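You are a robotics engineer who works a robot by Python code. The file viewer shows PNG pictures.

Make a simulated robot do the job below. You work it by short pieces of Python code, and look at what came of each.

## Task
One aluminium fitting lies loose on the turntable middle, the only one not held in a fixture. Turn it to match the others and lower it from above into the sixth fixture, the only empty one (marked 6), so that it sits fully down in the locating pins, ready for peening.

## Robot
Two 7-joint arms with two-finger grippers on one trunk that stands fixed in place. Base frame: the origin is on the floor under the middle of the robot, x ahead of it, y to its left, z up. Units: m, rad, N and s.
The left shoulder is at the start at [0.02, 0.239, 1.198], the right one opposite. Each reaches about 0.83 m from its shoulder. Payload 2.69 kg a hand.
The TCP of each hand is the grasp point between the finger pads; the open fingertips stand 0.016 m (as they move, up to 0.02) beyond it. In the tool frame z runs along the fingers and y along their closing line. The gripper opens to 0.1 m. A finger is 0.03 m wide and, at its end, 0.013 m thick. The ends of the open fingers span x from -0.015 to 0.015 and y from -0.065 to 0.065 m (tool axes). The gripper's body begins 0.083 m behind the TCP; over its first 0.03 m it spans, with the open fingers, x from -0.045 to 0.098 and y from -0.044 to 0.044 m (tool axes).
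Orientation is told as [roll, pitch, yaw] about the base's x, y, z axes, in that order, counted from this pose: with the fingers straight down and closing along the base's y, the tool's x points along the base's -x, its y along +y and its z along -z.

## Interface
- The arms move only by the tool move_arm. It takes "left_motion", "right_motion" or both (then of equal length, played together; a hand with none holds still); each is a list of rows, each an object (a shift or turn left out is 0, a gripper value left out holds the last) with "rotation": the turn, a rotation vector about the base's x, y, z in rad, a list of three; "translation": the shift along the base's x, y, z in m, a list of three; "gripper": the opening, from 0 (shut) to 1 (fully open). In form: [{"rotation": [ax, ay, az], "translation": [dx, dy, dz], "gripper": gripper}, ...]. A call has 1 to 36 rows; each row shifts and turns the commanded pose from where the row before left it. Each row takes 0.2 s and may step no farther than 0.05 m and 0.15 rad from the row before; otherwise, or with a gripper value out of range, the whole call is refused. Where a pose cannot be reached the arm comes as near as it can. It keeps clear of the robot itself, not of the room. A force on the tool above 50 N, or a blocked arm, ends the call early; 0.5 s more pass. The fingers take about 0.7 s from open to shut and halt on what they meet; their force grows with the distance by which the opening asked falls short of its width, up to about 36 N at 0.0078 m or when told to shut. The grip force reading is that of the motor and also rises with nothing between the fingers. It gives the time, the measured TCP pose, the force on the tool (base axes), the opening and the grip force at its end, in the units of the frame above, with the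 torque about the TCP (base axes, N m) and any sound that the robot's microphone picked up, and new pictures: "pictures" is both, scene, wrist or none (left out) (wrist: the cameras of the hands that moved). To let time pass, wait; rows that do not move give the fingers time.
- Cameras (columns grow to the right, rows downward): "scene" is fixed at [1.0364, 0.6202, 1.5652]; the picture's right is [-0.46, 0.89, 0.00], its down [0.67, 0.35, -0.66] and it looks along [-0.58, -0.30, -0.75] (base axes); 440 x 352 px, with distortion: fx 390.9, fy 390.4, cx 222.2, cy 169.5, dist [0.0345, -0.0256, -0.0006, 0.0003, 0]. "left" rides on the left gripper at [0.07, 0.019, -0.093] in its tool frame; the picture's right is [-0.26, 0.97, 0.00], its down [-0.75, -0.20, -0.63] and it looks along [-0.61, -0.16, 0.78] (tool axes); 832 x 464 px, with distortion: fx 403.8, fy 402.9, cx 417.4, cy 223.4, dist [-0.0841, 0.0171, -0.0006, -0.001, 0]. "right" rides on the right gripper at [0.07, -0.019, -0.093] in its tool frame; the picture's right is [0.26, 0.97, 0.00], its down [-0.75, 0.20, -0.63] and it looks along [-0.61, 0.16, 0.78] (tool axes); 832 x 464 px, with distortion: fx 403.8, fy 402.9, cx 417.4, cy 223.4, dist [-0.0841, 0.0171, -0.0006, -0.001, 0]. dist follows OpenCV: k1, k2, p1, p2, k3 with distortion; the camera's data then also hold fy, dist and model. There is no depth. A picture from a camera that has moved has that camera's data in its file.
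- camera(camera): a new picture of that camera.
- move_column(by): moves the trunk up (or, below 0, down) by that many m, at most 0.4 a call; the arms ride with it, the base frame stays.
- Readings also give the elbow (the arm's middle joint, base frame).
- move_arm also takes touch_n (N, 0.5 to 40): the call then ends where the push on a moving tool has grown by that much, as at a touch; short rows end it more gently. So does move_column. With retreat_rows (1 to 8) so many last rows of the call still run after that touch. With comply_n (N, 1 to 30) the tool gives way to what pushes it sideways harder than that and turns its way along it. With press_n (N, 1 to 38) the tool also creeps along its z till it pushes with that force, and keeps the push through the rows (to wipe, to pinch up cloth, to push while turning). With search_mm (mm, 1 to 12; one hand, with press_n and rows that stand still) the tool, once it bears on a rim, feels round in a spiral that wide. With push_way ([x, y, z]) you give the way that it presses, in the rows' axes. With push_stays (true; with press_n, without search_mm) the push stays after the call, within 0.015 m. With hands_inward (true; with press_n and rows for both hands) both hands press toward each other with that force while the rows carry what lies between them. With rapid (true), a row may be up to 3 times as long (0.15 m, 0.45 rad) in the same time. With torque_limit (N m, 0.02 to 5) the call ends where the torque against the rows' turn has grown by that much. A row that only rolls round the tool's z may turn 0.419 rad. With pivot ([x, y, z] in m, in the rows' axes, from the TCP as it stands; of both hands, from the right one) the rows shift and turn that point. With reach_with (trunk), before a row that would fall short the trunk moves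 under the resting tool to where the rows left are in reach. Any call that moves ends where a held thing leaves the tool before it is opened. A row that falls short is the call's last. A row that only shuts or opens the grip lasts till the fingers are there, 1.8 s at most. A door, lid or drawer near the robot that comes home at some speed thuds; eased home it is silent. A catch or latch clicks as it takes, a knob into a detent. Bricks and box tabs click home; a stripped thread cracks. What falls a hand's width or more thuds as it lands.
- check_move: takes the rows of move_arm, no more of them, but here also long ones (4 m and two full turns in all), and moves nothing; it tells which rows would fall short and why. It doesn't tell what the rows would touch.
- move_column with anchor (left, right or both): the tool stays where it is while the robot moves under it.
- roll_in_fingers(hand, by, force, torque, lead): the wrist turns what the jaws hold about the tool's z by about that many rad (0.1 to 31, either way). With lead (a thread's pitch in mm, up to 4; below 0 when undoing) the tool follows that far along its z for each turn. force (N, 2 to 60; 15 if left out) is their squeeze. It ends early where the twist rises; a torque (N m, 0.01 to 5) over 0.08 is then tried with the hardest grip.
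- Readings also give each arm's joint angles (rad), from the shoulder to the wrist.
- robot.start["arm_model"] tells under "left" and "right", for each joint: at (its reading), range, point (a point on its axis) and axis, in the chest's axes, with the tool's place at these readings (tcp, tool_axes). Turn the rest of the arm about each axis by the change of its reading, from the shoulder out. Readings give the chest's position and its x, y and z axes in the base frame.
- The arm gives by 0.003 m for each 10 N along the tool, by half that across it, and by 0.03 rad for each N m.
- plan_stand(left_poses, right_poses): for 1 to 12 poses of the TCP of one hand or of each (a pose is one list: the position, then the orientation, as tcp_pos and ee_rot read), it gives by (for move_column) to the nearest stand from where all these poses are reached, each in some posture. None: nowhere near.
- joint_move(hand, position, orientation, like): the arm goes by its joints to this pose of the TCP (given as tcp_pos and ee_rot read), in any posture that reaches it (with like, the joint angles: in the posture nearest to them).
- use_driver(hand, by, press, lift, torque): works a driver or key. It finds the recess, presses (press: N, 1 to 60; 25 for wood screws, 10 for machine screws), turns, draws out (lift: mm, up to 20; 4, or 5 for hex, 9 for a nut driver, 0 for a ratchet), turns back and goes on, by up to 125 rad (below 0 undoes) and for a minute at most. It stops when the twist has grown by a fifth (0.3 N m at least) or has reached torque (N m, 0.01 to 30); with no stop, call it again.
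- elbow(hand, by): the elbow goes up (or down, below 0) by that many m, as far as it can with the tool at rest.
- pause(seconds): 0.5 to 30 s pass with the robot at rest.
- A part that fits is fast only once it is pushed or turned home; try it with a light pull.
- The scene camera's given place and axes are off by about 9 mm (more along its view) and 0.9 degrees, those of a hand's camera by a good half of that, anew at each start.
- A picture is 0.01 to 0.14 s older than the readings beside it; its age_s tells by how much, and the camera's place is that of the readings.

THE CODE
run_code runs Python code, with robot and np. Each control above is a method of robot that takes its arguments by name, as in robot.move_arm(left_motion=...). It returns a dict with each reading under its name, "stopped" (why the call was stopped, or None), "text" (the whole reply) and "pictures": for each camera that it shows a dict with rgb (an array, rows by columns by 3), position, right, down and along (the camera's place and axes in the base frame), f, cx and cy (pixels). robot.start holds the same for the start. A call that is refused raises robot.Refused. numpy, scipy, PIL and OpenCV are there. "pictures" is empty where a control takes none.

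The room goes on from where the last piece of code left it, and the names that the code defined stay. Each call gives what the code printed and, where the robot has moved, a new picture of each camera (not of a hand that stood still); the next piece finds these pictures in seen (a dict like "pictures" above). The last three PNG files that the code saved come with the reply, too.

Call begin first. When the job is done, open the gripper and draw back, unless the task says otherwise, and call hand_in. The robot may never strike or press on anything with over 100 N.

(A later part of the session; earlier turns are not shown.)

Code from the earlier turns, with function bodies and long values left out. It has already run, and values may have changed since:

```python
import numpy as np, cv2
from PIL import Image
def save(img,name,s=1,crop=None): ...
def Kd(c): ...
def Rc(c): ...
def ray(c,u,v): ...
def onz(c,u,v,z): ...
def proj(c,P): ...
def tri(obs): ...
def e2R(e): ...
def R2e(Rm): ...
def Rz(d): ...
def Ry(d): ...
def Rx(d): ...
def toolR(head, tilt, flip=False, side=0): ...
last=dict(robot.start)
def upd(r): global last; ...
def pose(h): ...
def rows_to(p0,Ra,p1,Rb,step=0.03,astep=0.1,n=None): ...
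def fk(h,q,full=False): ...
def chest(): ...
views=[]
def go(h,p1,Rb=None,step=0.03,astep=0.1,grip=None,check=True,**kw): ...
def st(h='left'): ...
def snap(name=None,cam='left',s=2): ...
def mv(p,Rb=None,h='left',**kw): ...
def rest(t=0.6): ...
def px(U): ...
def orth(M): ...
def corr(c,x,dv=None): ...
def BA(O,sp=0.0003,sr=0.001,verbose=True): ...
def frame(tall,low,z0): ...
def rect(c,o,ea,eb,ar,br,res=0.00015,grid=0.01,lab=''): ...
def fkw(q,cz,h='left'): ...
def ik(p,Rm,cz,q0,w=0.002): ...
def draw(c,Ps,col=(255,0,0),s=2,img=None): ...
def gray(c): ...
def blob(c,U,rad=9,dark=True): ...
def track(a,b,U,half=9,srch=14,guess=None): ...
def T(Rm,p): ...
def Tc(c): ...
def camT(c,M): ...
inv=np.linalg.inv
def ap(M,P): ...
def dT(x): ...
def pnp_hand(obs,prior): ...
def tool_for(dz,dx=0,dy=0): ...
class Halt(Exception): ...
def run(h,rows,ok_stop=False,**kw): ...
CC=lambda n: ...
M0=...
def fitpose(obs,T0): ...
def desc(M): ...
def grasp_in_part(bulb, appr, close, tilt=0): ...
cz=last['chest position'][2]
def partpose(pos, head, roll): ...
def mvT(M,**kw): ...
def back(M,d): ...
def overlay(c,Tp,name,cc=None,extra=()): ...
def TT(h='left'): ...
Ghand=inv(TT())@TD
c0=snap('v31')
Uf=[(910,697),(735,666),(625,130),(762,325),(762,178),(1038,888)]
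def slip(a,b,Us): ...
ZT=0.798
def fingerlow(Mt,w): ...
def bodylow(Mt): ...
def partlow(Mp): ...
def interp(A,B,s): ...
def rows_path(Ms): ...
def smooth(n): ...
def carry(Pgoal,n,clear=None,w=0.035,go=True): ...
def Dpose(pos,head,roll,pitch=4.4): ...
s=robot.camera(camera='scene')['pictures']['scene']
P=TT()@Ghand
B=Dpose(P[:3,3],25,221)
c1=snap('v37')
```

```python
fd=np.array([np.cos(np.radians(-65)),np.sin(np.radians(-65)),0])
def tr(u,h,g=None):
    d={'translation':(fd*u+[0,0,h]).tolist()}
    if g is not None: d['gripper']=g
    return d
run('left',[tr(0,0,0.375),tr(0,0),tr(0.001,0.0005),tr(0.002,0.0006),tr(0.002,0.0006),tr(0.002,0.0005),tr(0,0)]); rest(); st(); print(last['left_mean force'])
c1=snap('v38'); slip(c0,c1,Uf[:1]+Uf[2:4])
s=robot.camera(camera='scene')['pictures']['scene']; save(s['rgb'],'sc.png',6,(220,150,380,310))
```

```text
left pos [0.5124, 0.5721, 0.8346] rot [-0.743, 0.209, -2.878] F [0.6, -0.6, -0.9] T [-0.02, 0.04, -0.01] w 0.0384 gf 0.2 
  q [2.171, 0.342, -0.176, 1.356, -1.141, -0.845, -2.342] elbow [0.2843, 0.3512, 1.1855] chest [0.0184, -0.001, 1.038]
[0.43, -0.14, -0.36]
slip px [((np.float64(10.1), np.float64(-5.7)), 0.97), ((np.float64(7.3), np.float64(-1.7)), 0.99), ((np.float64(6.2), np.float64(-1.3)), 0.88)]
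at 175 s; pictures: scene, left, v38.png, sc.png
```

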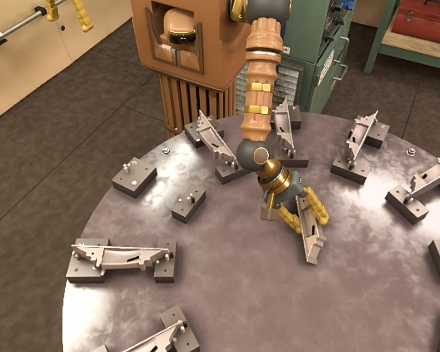

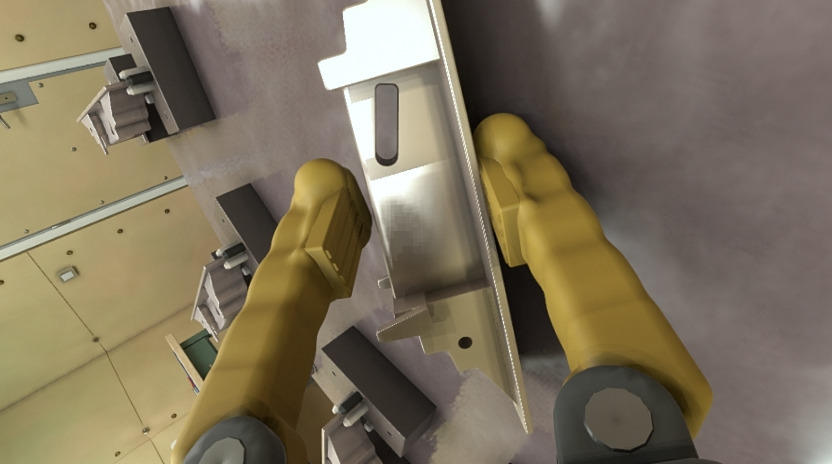

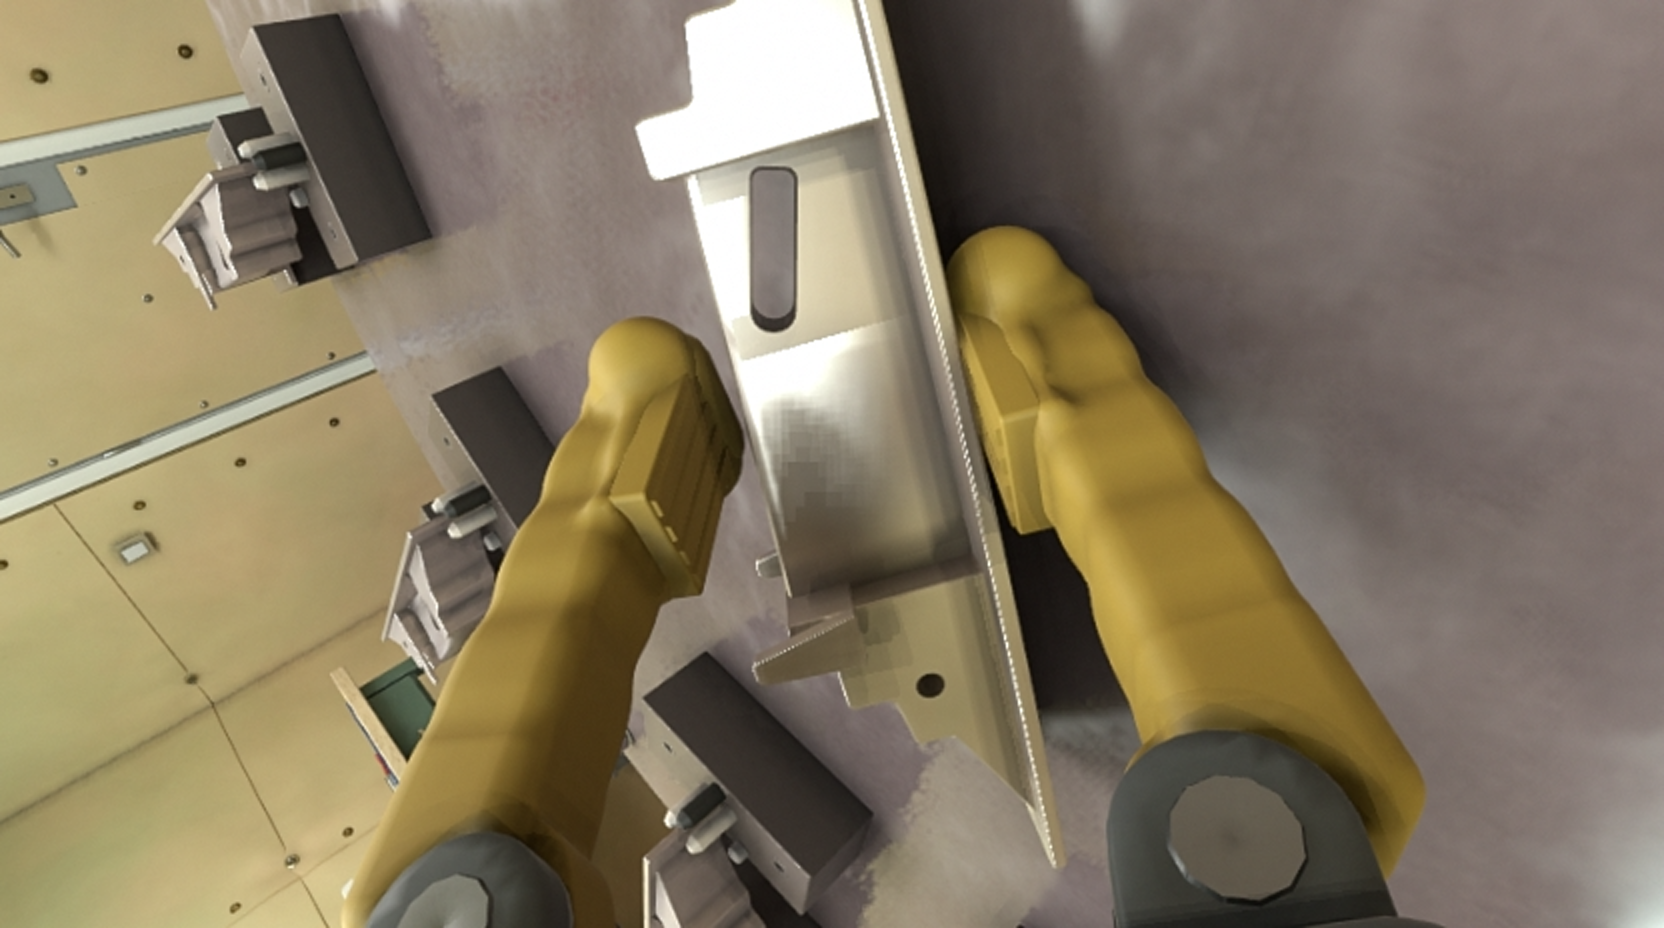

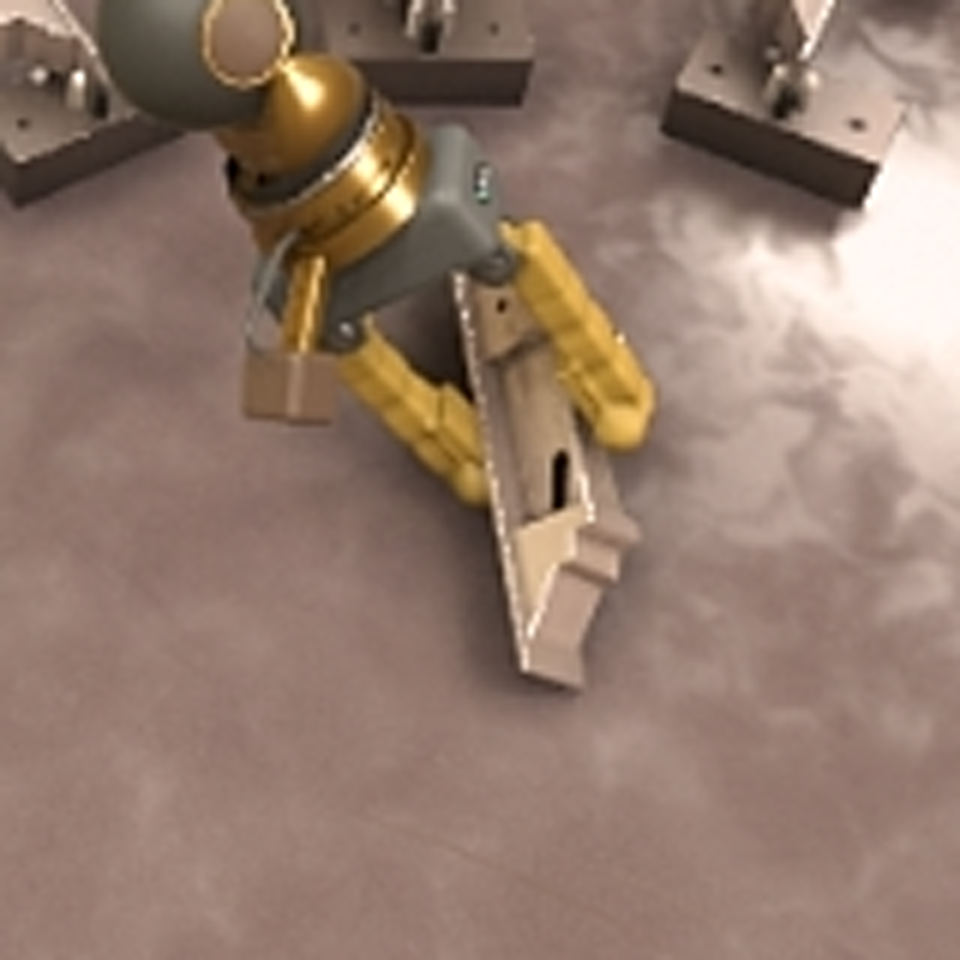

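```python
rows=[tr(0.001,0.002)]
for gq in (0.42,0.465,0.51,0.555,0.60):
    rows+=[tr(0.0005,0.0016,gq),tr(0,0)]
run('left',rows); rest(); st(); print(last['left_mean force'],fingerlow(TT(),0.06)); snap('v39')
r=run('left',[tr(0.002,0)]*15); print([l for l in r['text'].split('\n') if 'sound' in l]); rest(); st(); print(last['left_mean force']); snap('v40')
s=robot.camera(camera='scene')['pictures']['scene']; save(s['rgb'],'sc.png',6,(220,150,380,310))
```

```text
left pos [0.514, 0.5695, 0.8447] rot [-0.739, 0.208, -2.879] F [0.3, 0.1, -1.3] T [0.04, 0.0, 0.0] w 0.0598 gf 0.5 
  q [2.192, 0.34, -0.171, 1.36, -1.131, -0.86, -2.361] elbow [0.284, 0.3524, 1.192] chest [0.0184, -0.0009, 1.038]
[0.23, -0.3, -0.73] 0.0005248953223604413
[]
left pos [0.5254, 0.5414, 0.8454] rot [-0.739, 0.208, -2.879] F [-0.6, 0.4, -0.3] T [-0.03, 0.0, 0.04] w 0.0598 gf 0.0 
  q [2.178, 0.291, -0.138, 1.349, -1.1, -0.895, -2.346] elbow [0.2903, 0.3357, 1.1893] chest [0.0184, -0.001, 1.038]
[0.27, 0.08, -0.09]
at 182 s; pictures: scene, left, v39.png, v40.png, sc.png
```

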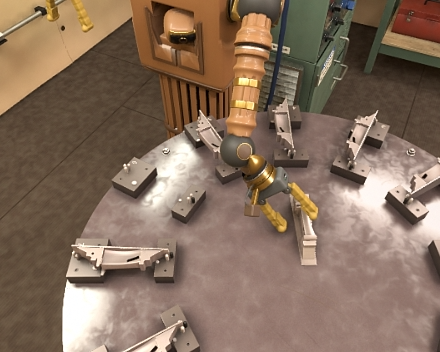

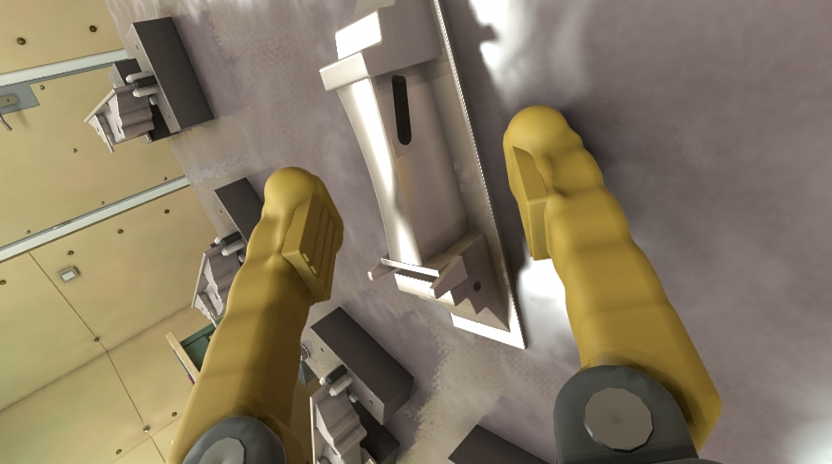

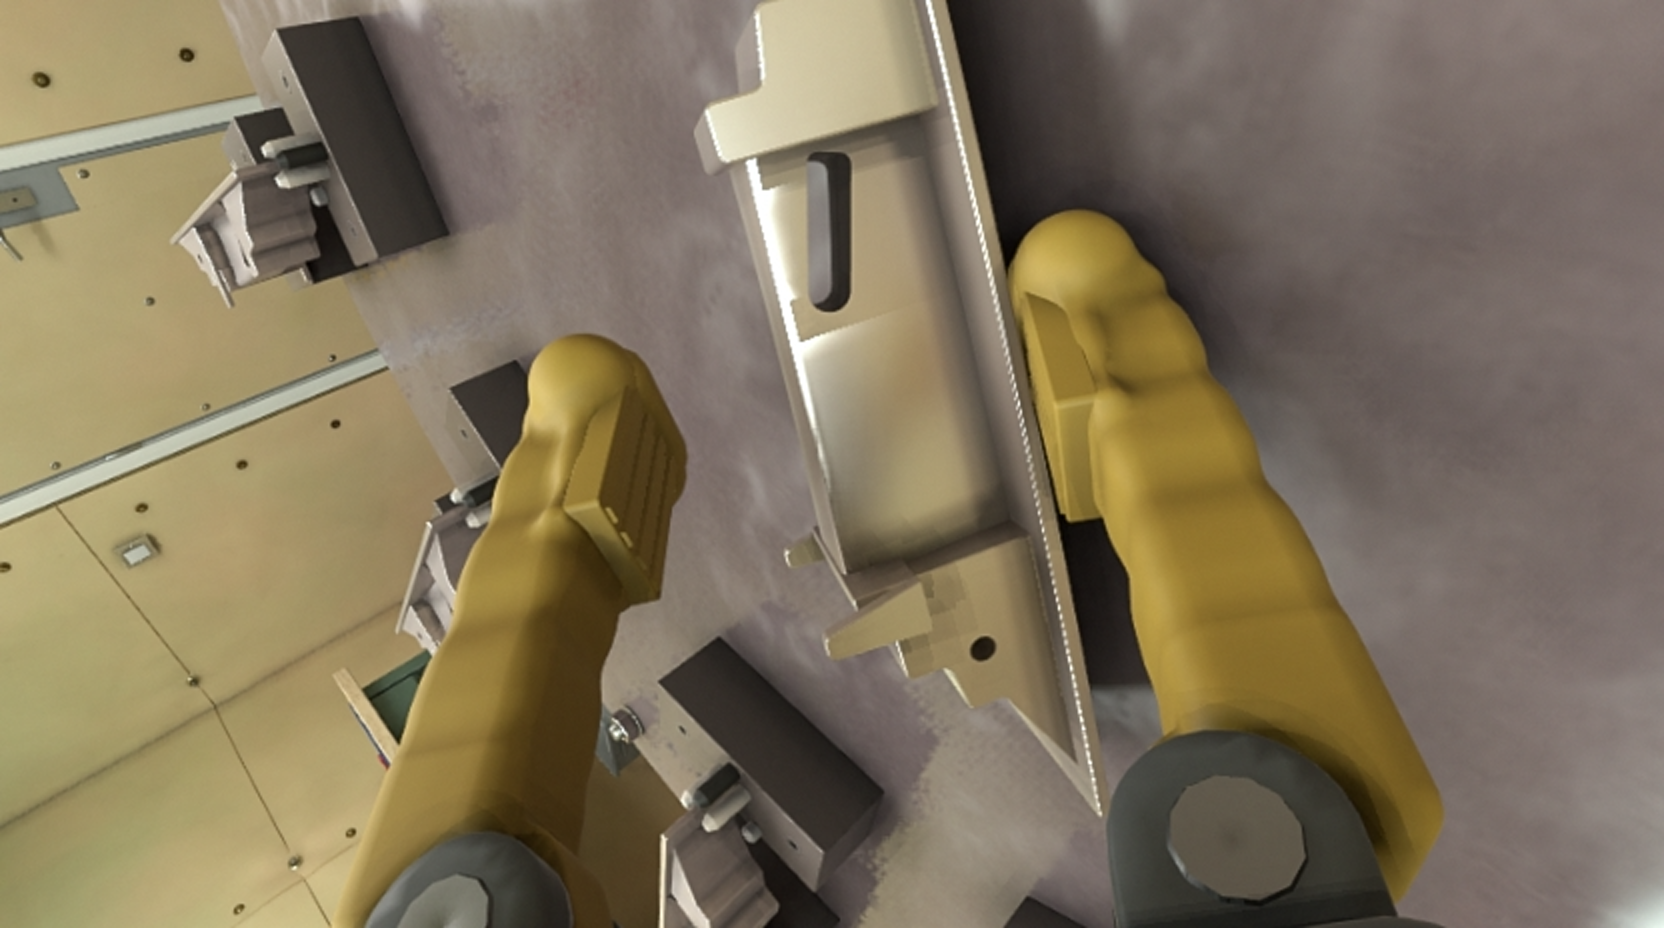

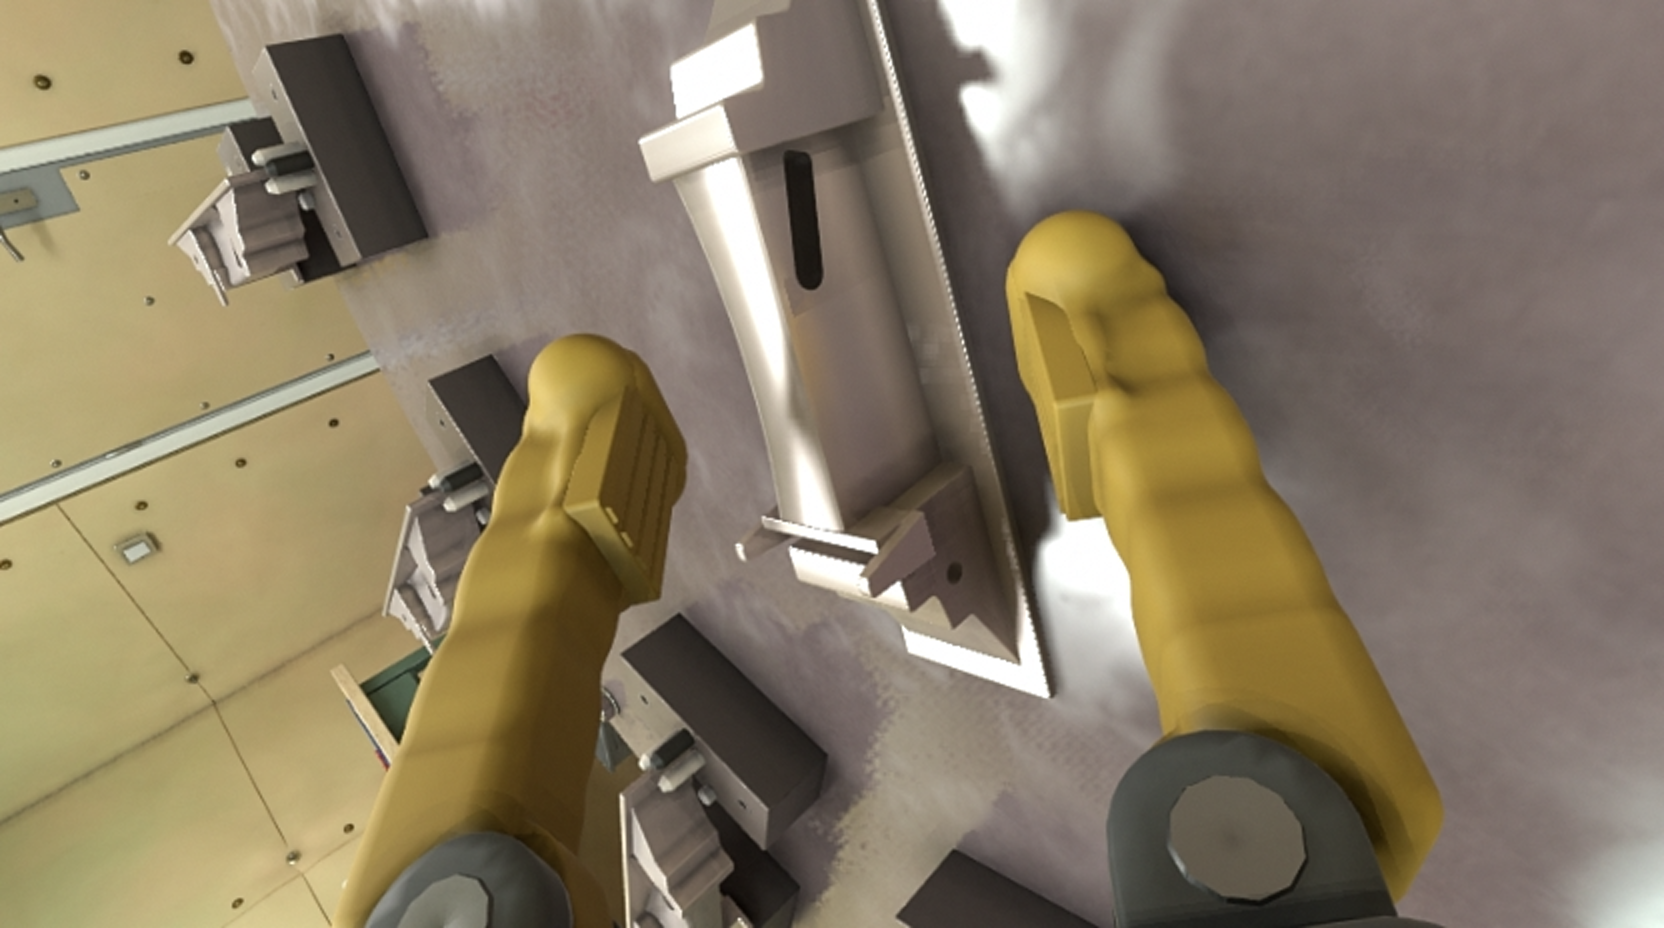

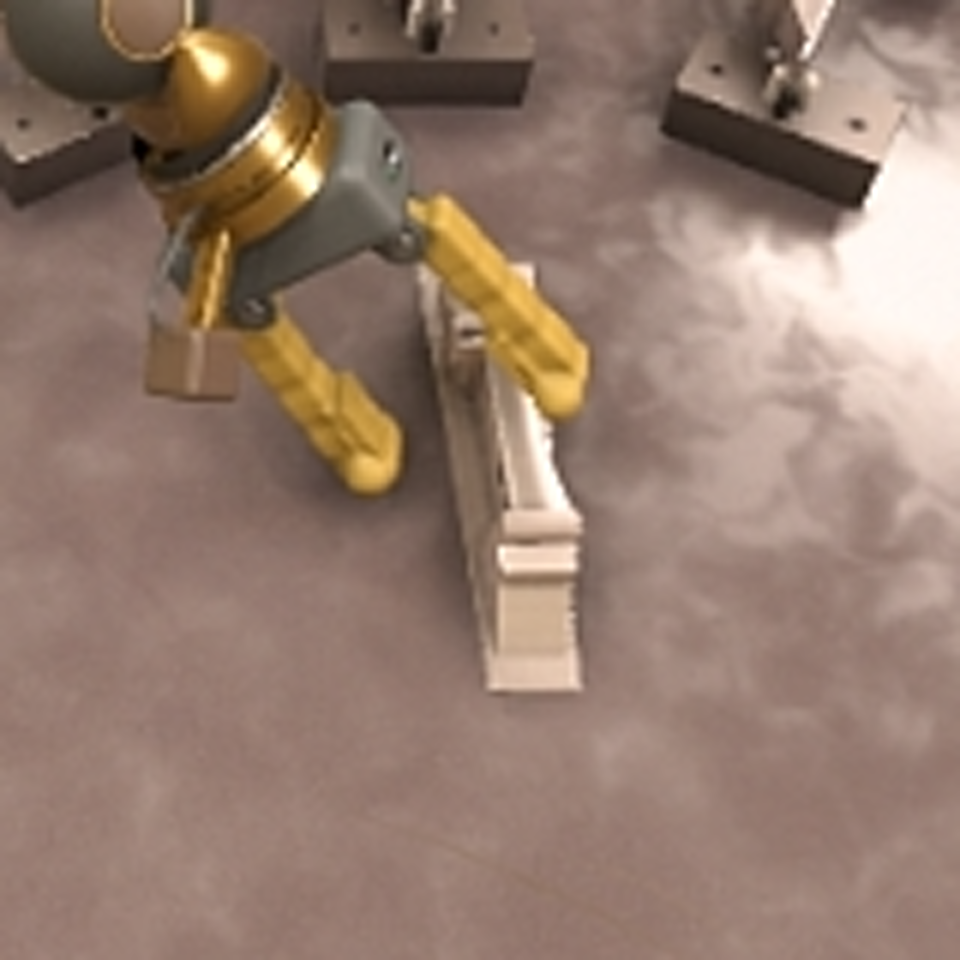

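```python
run('left',[tr(0.005,0.012)]*6)
mv([0.53,0.575,0.93],toolR(28,25,True)); rest(); st(); snap('v41')
mv([0.52,0.60,0.92],toolR(35,20,True,side=-20)); rest(); st(); snap('v42')
```

```text
left pos [0.5283, 0.5751, 0.9318] rot [0.0, 0.439, -2.647] F [-0.6, 0.9, 0.8] T [0.01, 0.01, -0.01] w 0.0598 gf 0.0 
  q [2.625, 0.789, -0.031, 1.386, -0.911, -0.742, -2.695] elbow [0.1593, 0.4697, 1.2209] chest [0.0183, -0.0009, 1.038]
left pos [0.5205, 0.6011, 0.9185] rot [0.365, 0.324, -2.414] F [0.4, 0.4, -0.6] T [0.0, -0.03, -0.01] w 0.0598 gf 0.1 
  q [2.599, 1.045, 0.122, 1.21, -0.717, -0.874, -2.852] elbow [0.1324, 0.5149, 1.1622] chest [0.0183, -0.0009, 1.038]
at 189 s; pictures: scene, left, v41.png, v42.png
```

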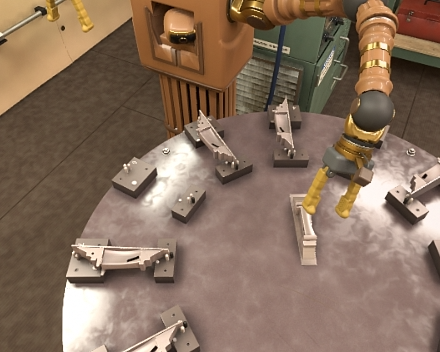

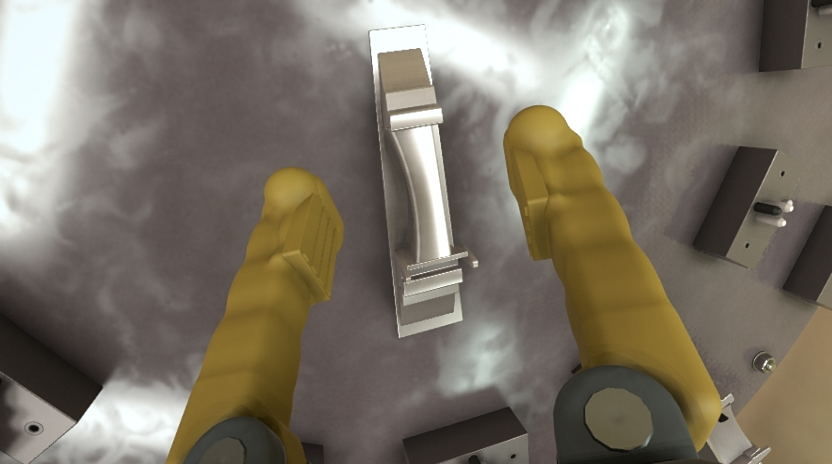

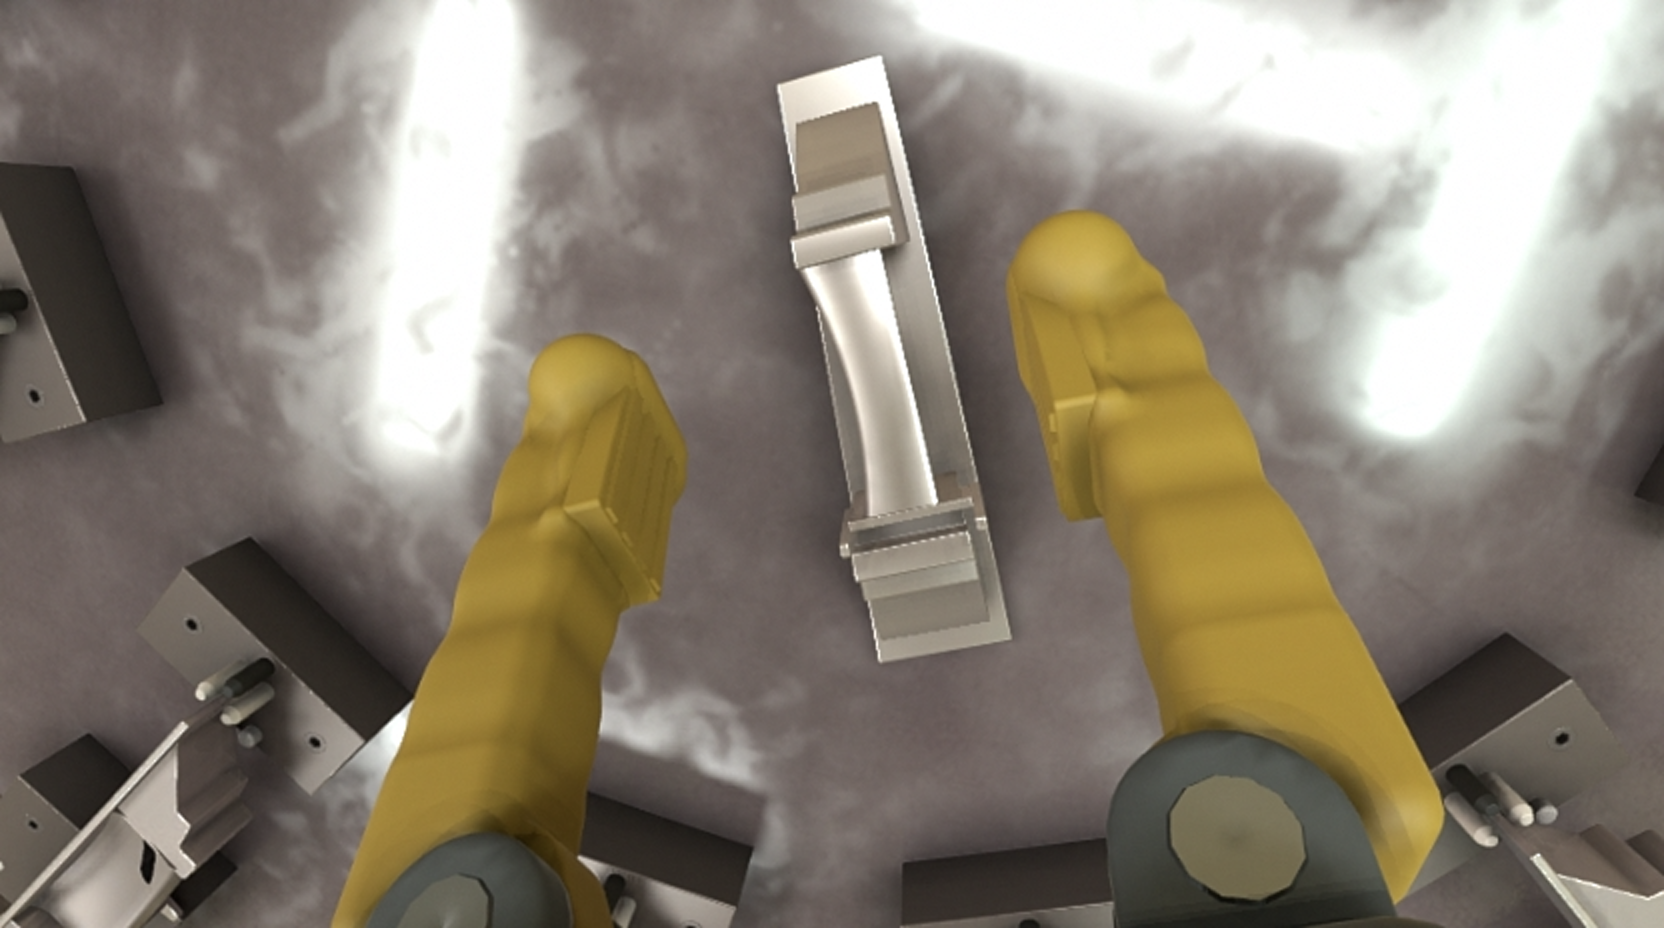

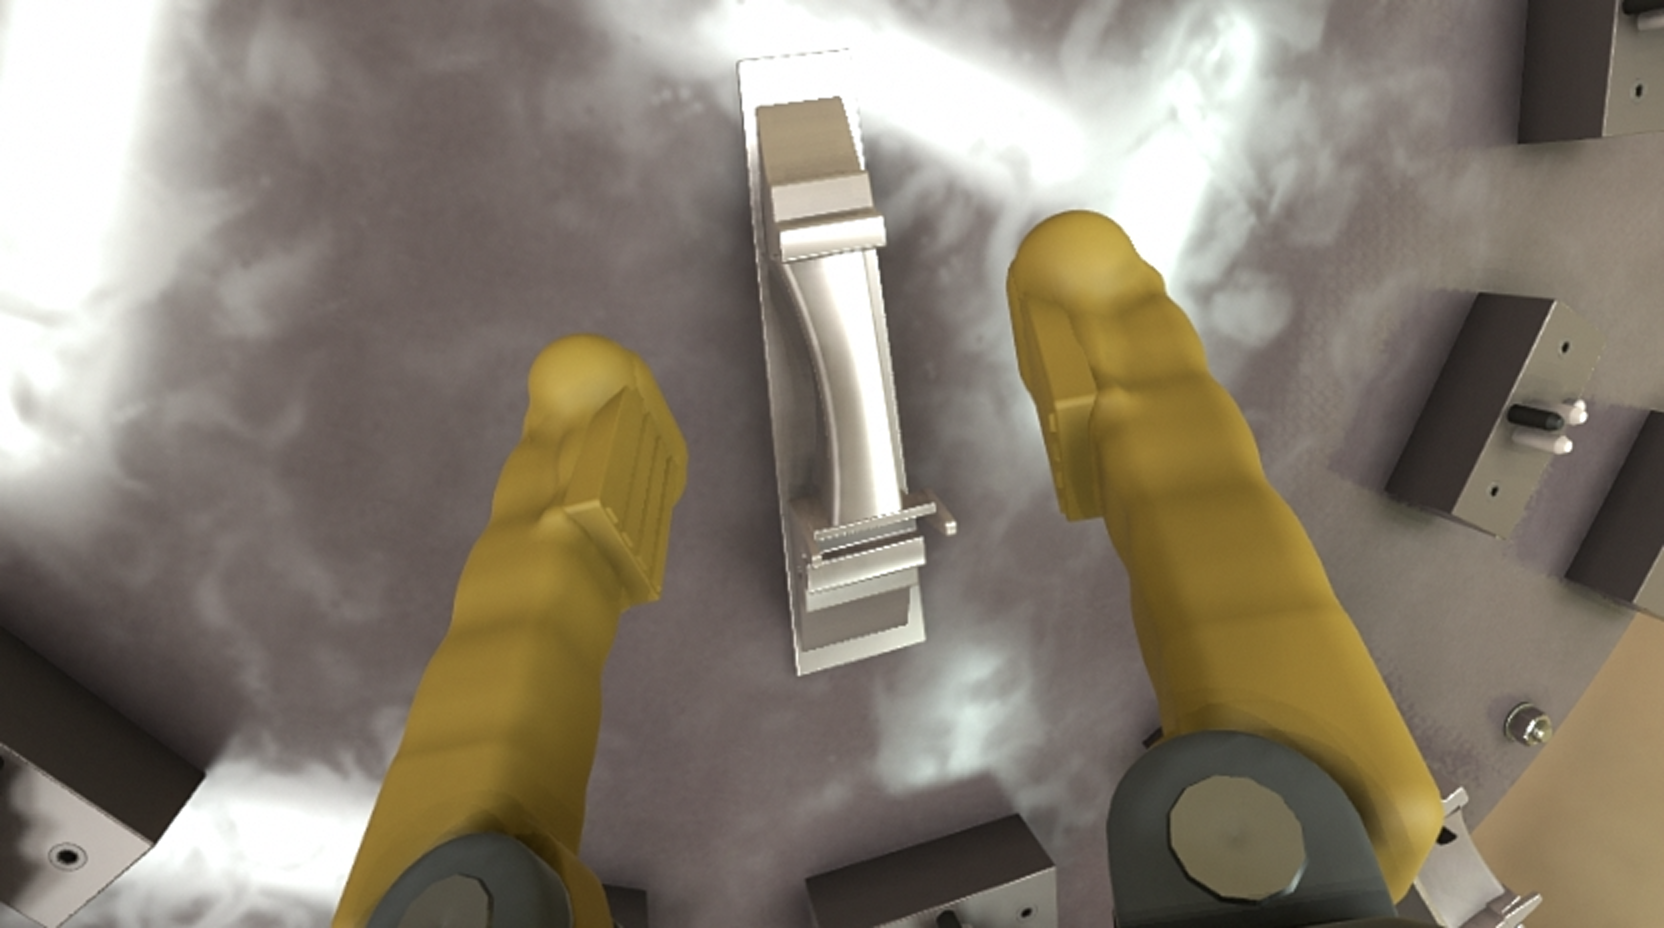

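```python
V={v['name']:v for v in views if v.get('name')}
obs={'v41':dict(TLi=(778,85),BLi=(881,56),BTi=(1011,638),TTi=(879,661)),'v42':dict(TLi=(738,61),BLi=(850,49),BTi=(926,640),TTi=(799,675))}
TF=fitpose(obs,T(Rz(28)@Rx(-90),[0.52,0.55,0.80])); desc(TF)
hF=np.degrees(np.arctan2(TF[1,0],TF[0,0]))
TF=T(Rz(hF)@Rx(-90),[TF[0,3],TF[1,3],ZT+0.0016]); desc(TF)
a=rect(CC('v41'),ap(TF,[0,-0.0325,0]),TF[:3,0],TF[:3,2],(-0.11,0.11),(-0.015,0.055),lab='v41 y=-32.5')
b=rect(CC('v42'),ap(TF,[0,-0.0325,0]),TF[:3,0],TF[:3,2],(-0.11,0.11),(-0.015,0.055),lab='v42 y=-32.5')
Image.fromarray(np.vstack([a,b])).save('side.png')
BZ=0.012
for tilt in (0,8,12):
    G2=grasp_in_part([0.002,-0.020,0.0205],[0,1,0],[0,0,-1],tilt); M=TF@G2
    q,e=ik(M[:3,3],M[:3,:3],cz,np.array(last['left_joint angles'])); print(tilt,M[:3,3],M[:3,2],M[:3,0],q.round(2),round(e,4))
    for roll in (-35,-25,-20):
        Mp=T(Rz(hF)@Rx(roll),[0.51,0.565,0]); Mp[2,3]-=partlow(Mp); Mt=Mp@G2
        q,e=ik(Mt[:3,3],Mt[:3,:3],cz,q); print('  ',roll,q.round(2),round(e,4),'wrist',Mt[:3,3]-0.205*Mt[:3,2],'finger %.4f body %.4f'%(fingerlow(Mt,0.017),bodylow(Mt)))
```

```text
rms px 0.73 max 1.6
origin [0.525  0.5492 0.8009] x [0.878  0.4785 0.0107] y [ 0.0091  0.0057 -0.9999] z [-0.4785  0.8781  0.0006] heading 28.6
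origin [0.525  0.5492 0.7996] x [0.8781 0.4785 0.    ] y [-0.  0. -1.] z [-0.4785  0.8781  0.    ] heading 28.6
0 [0.5169 0.5682 0.8316] [-0.  0. -1.] [0.8781 0.4785 0.    ] [ 2.1   0.77  0.24  0.9  -0.62 -1.18 -2.98] 0.0
   -35 [ 1.83  0.28 -0.08  0.79 -0.94 -1.41 -2.57] 0.0 wrist [0.599  0.4058 0.9516] finger 0.0046 body 0.0406
   -25 [ 1.7   0.22 -0.12  0.66 -0.98 -1.52 -2.57] 0.0 wrist [0.6104 0.385  0.9174] finger 0.0014 body 0.0219
   -20 [ 1.62  0.2  -0.15  0.56 -1.   -1.58 -2.59] 0.0 wrist [0.615  0.3766 0.8989] finger -0.0004 body 0.0122
8 [0.5155 0.5674 0.8315] [ 0.1222  0.0666 -0.9903] [0.8695 0.4738 0.1392] [ 2.25  0.82  0.15  1.14 -0.74 -0.95 -2.86] 0.0
   -35 [ 1.95  0.25 -0.12  1.06 -1.04 -1.21 -2.42] 0.0 wrist [0.5717 0.3929 0.9504] finger 0.0039 body 0.0365
   -25 [ 1.84  0.18 -0.16  0.96 -1.07 -1.32 -2.41] 0.0 wrist [0.583  0.3722 0.9165] finger 0.0008 body 0.0189
   -20 [ 1.78  0.15 -0.19  0.9  -1.08 -1.37 -2.41] 0.0 wrist [0.5875 0.3638 0.8981] finger -0.0008 body 0.0098
12 [0.5148 0.567  0.8313] [ 0.1826  0.0995 -0.9781] [0.8589 0.468  0.2079] [ 2.32  0.83  0.1   1.24 -0.8  -0.84 -2.8 ] 0.0
   -35 [ 1.99  0.23 -0.15  1.16 -1.09 -1.12 -2.35] 0.0 wrist [0.5576 0.3876 0.9489] finger 0.0035 body 0.0341
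   -25 [ 1.88  0.16 -0.19  1.08 -1.11 -1.23 -2.33] 0.0 wrist [0.5687 0.3671 0.9154] finger 0.0006 body 0.0171
   -20 [ 1.82  0.13 -0.21  1.03 -1.13 -1.29 -2.33] 0.0 wrist [0.5732 0.3589 0.8972] finger -0.0010 body 0.0084
at 189 s; pictures: side.png
```

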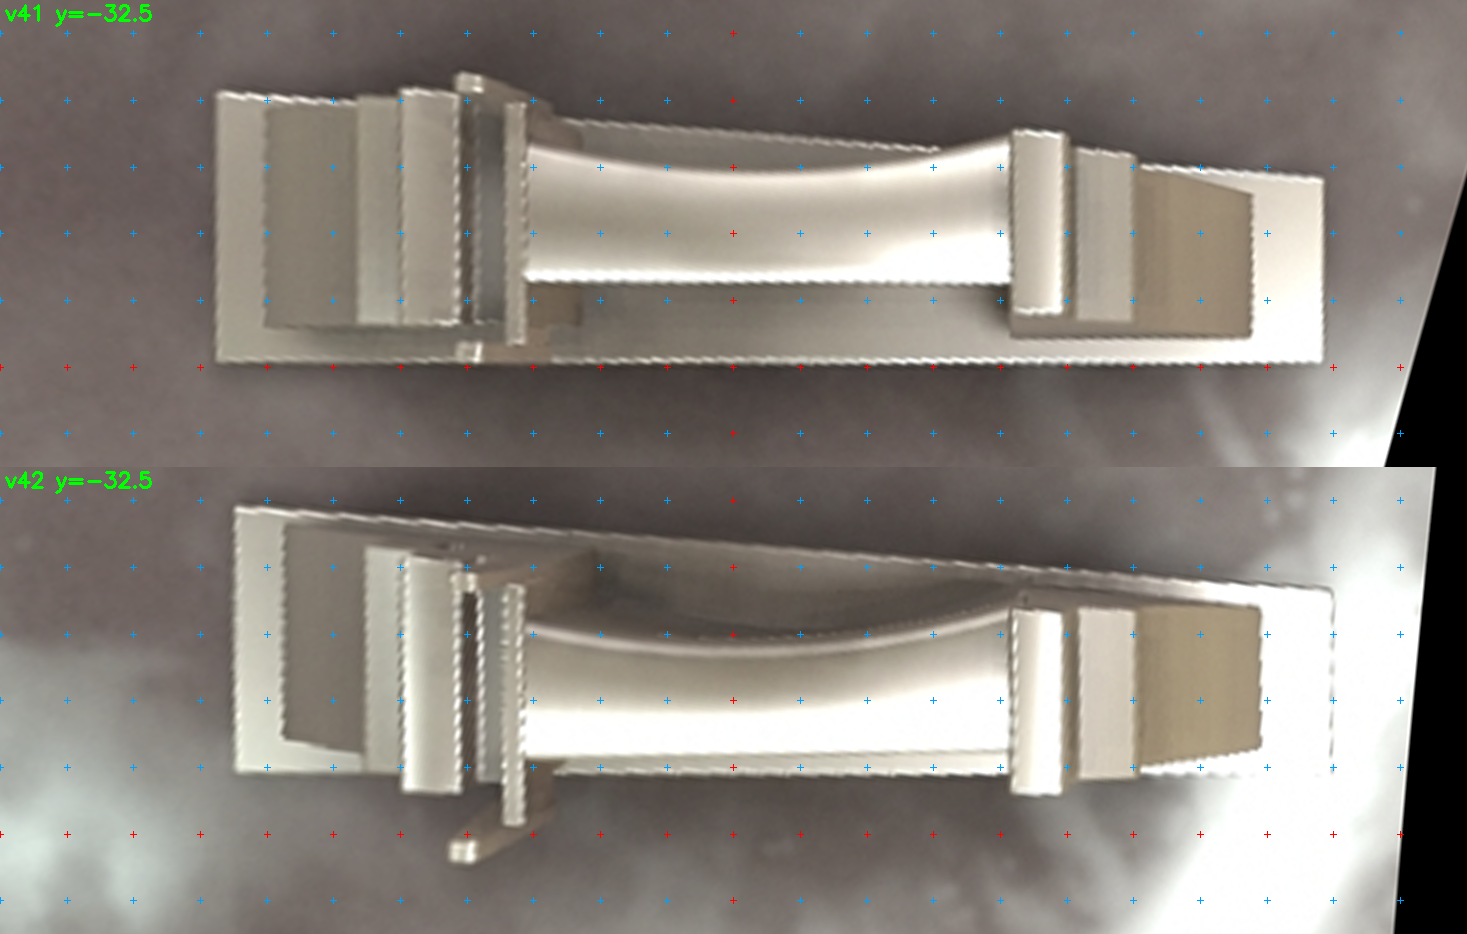

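```python
G2=grasp_in_part([0.003,-0.0215,0.0205],[0,1,0],[0,0,-1],7); M=TF@G2
mvT(back(M,0.06)); run('left',[{'gripper':0.42}]*3)
mvT(back(M,0.015),step=0.008,touch_n=4); mvT(M,step=0.005,touch_n=4); rest(); st()
print('tool in part',(inv(TF)@TT())[:3,3],G2[:3,3])
c=snap('v43'); overlay(c,TF,'v43',extra=('lugB','llugB','lugT'))
for gq in ((0.34,0.28,0.23,0.23),(0.19,0.19,0.19),(0.15,0.15,0.15),(0.115,0.115,0.115)):
    run('left',[{'gripper':x} for x in gq]); st()
c=snap('v44'); overlay(c,TF,'v44',extra=('lugB','llugB','lugT'))
```

```text
left pos [0.5158, 0.5687, 0.8315] rot [-0.004, 0.122, -2.647] F [-1.2, 0.3, -0.5] T [0.02, 0.02, 0.02] w 0.0422 gf 0.0 
  q [2.244, 0.812, 0.154, 1.121, -0.721, -0.976, -2.876] elbow [0.2134, 0.4714, 1.157] chest [0.0183, -0.001, 1.038]
tool in part [ 0.0012 -0.0319  0.0215] [ 0.0015 -0.0334  0.0205]
left pos [0.5182, 0.5691, 0.8316] rot [-0.007, 0.117, -2.647] F [0.4, -0.2, -0.5] T [0.0, -0.02, 0.0] w 0.023 gf 0.0 
  q [2.239, 0.808, 0.155, 1.114, -0.719, -0.981, -2.88] elbow [0.2142, 0.466, 1.1541] chest [0.0183, -0.001, 1.038]
left pos [0.5182, 0.5686, 0.8317] rot [-0.002, 0.123, -2.642] F [0.2, -0.2, -0.9] T [0.01, -0.02, 0.01] w 0.0191 gf 0.0 
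  q [2.241, 0.81, 0.155, 1.117, -0.719, -0.977, -2.875] elbow [0.2142, 0.466, 1.1541] chest [0.0183, -0.001, 1.038]
left pos [0.5175, 0.5677, 0.8301] rot [-0.002, 0.117, -2.645] F [-0.6, 0.3, 0.5] T [0.0, -0.02, -0.02] w 0.0152 gf 0.1 
  q [2.239, 0.81, 0.157, 1.114, -0.716, -0.981, -2.878] elbow [0.2142, 0.466, 1.1541] chest [0.0183, -0.001, 1.038]
left pos [0.5175, 0.5675, 0.8301] rot [0.001, 0.123, -2.644] F [1.0, 0.2, 0.0] T [-0.01, 0.06, -0.03] w 0.0143 gf 9.9 
  q [2.244, 0.813, 0.155, 1.122, -0.719, -0.972, -2.876] elbow [0.213, 0.474, 1.1555] chest [0.0184, -0.0009, 1.038]
at 201 s; pictures: scene, left, v43.png, v44.png
```

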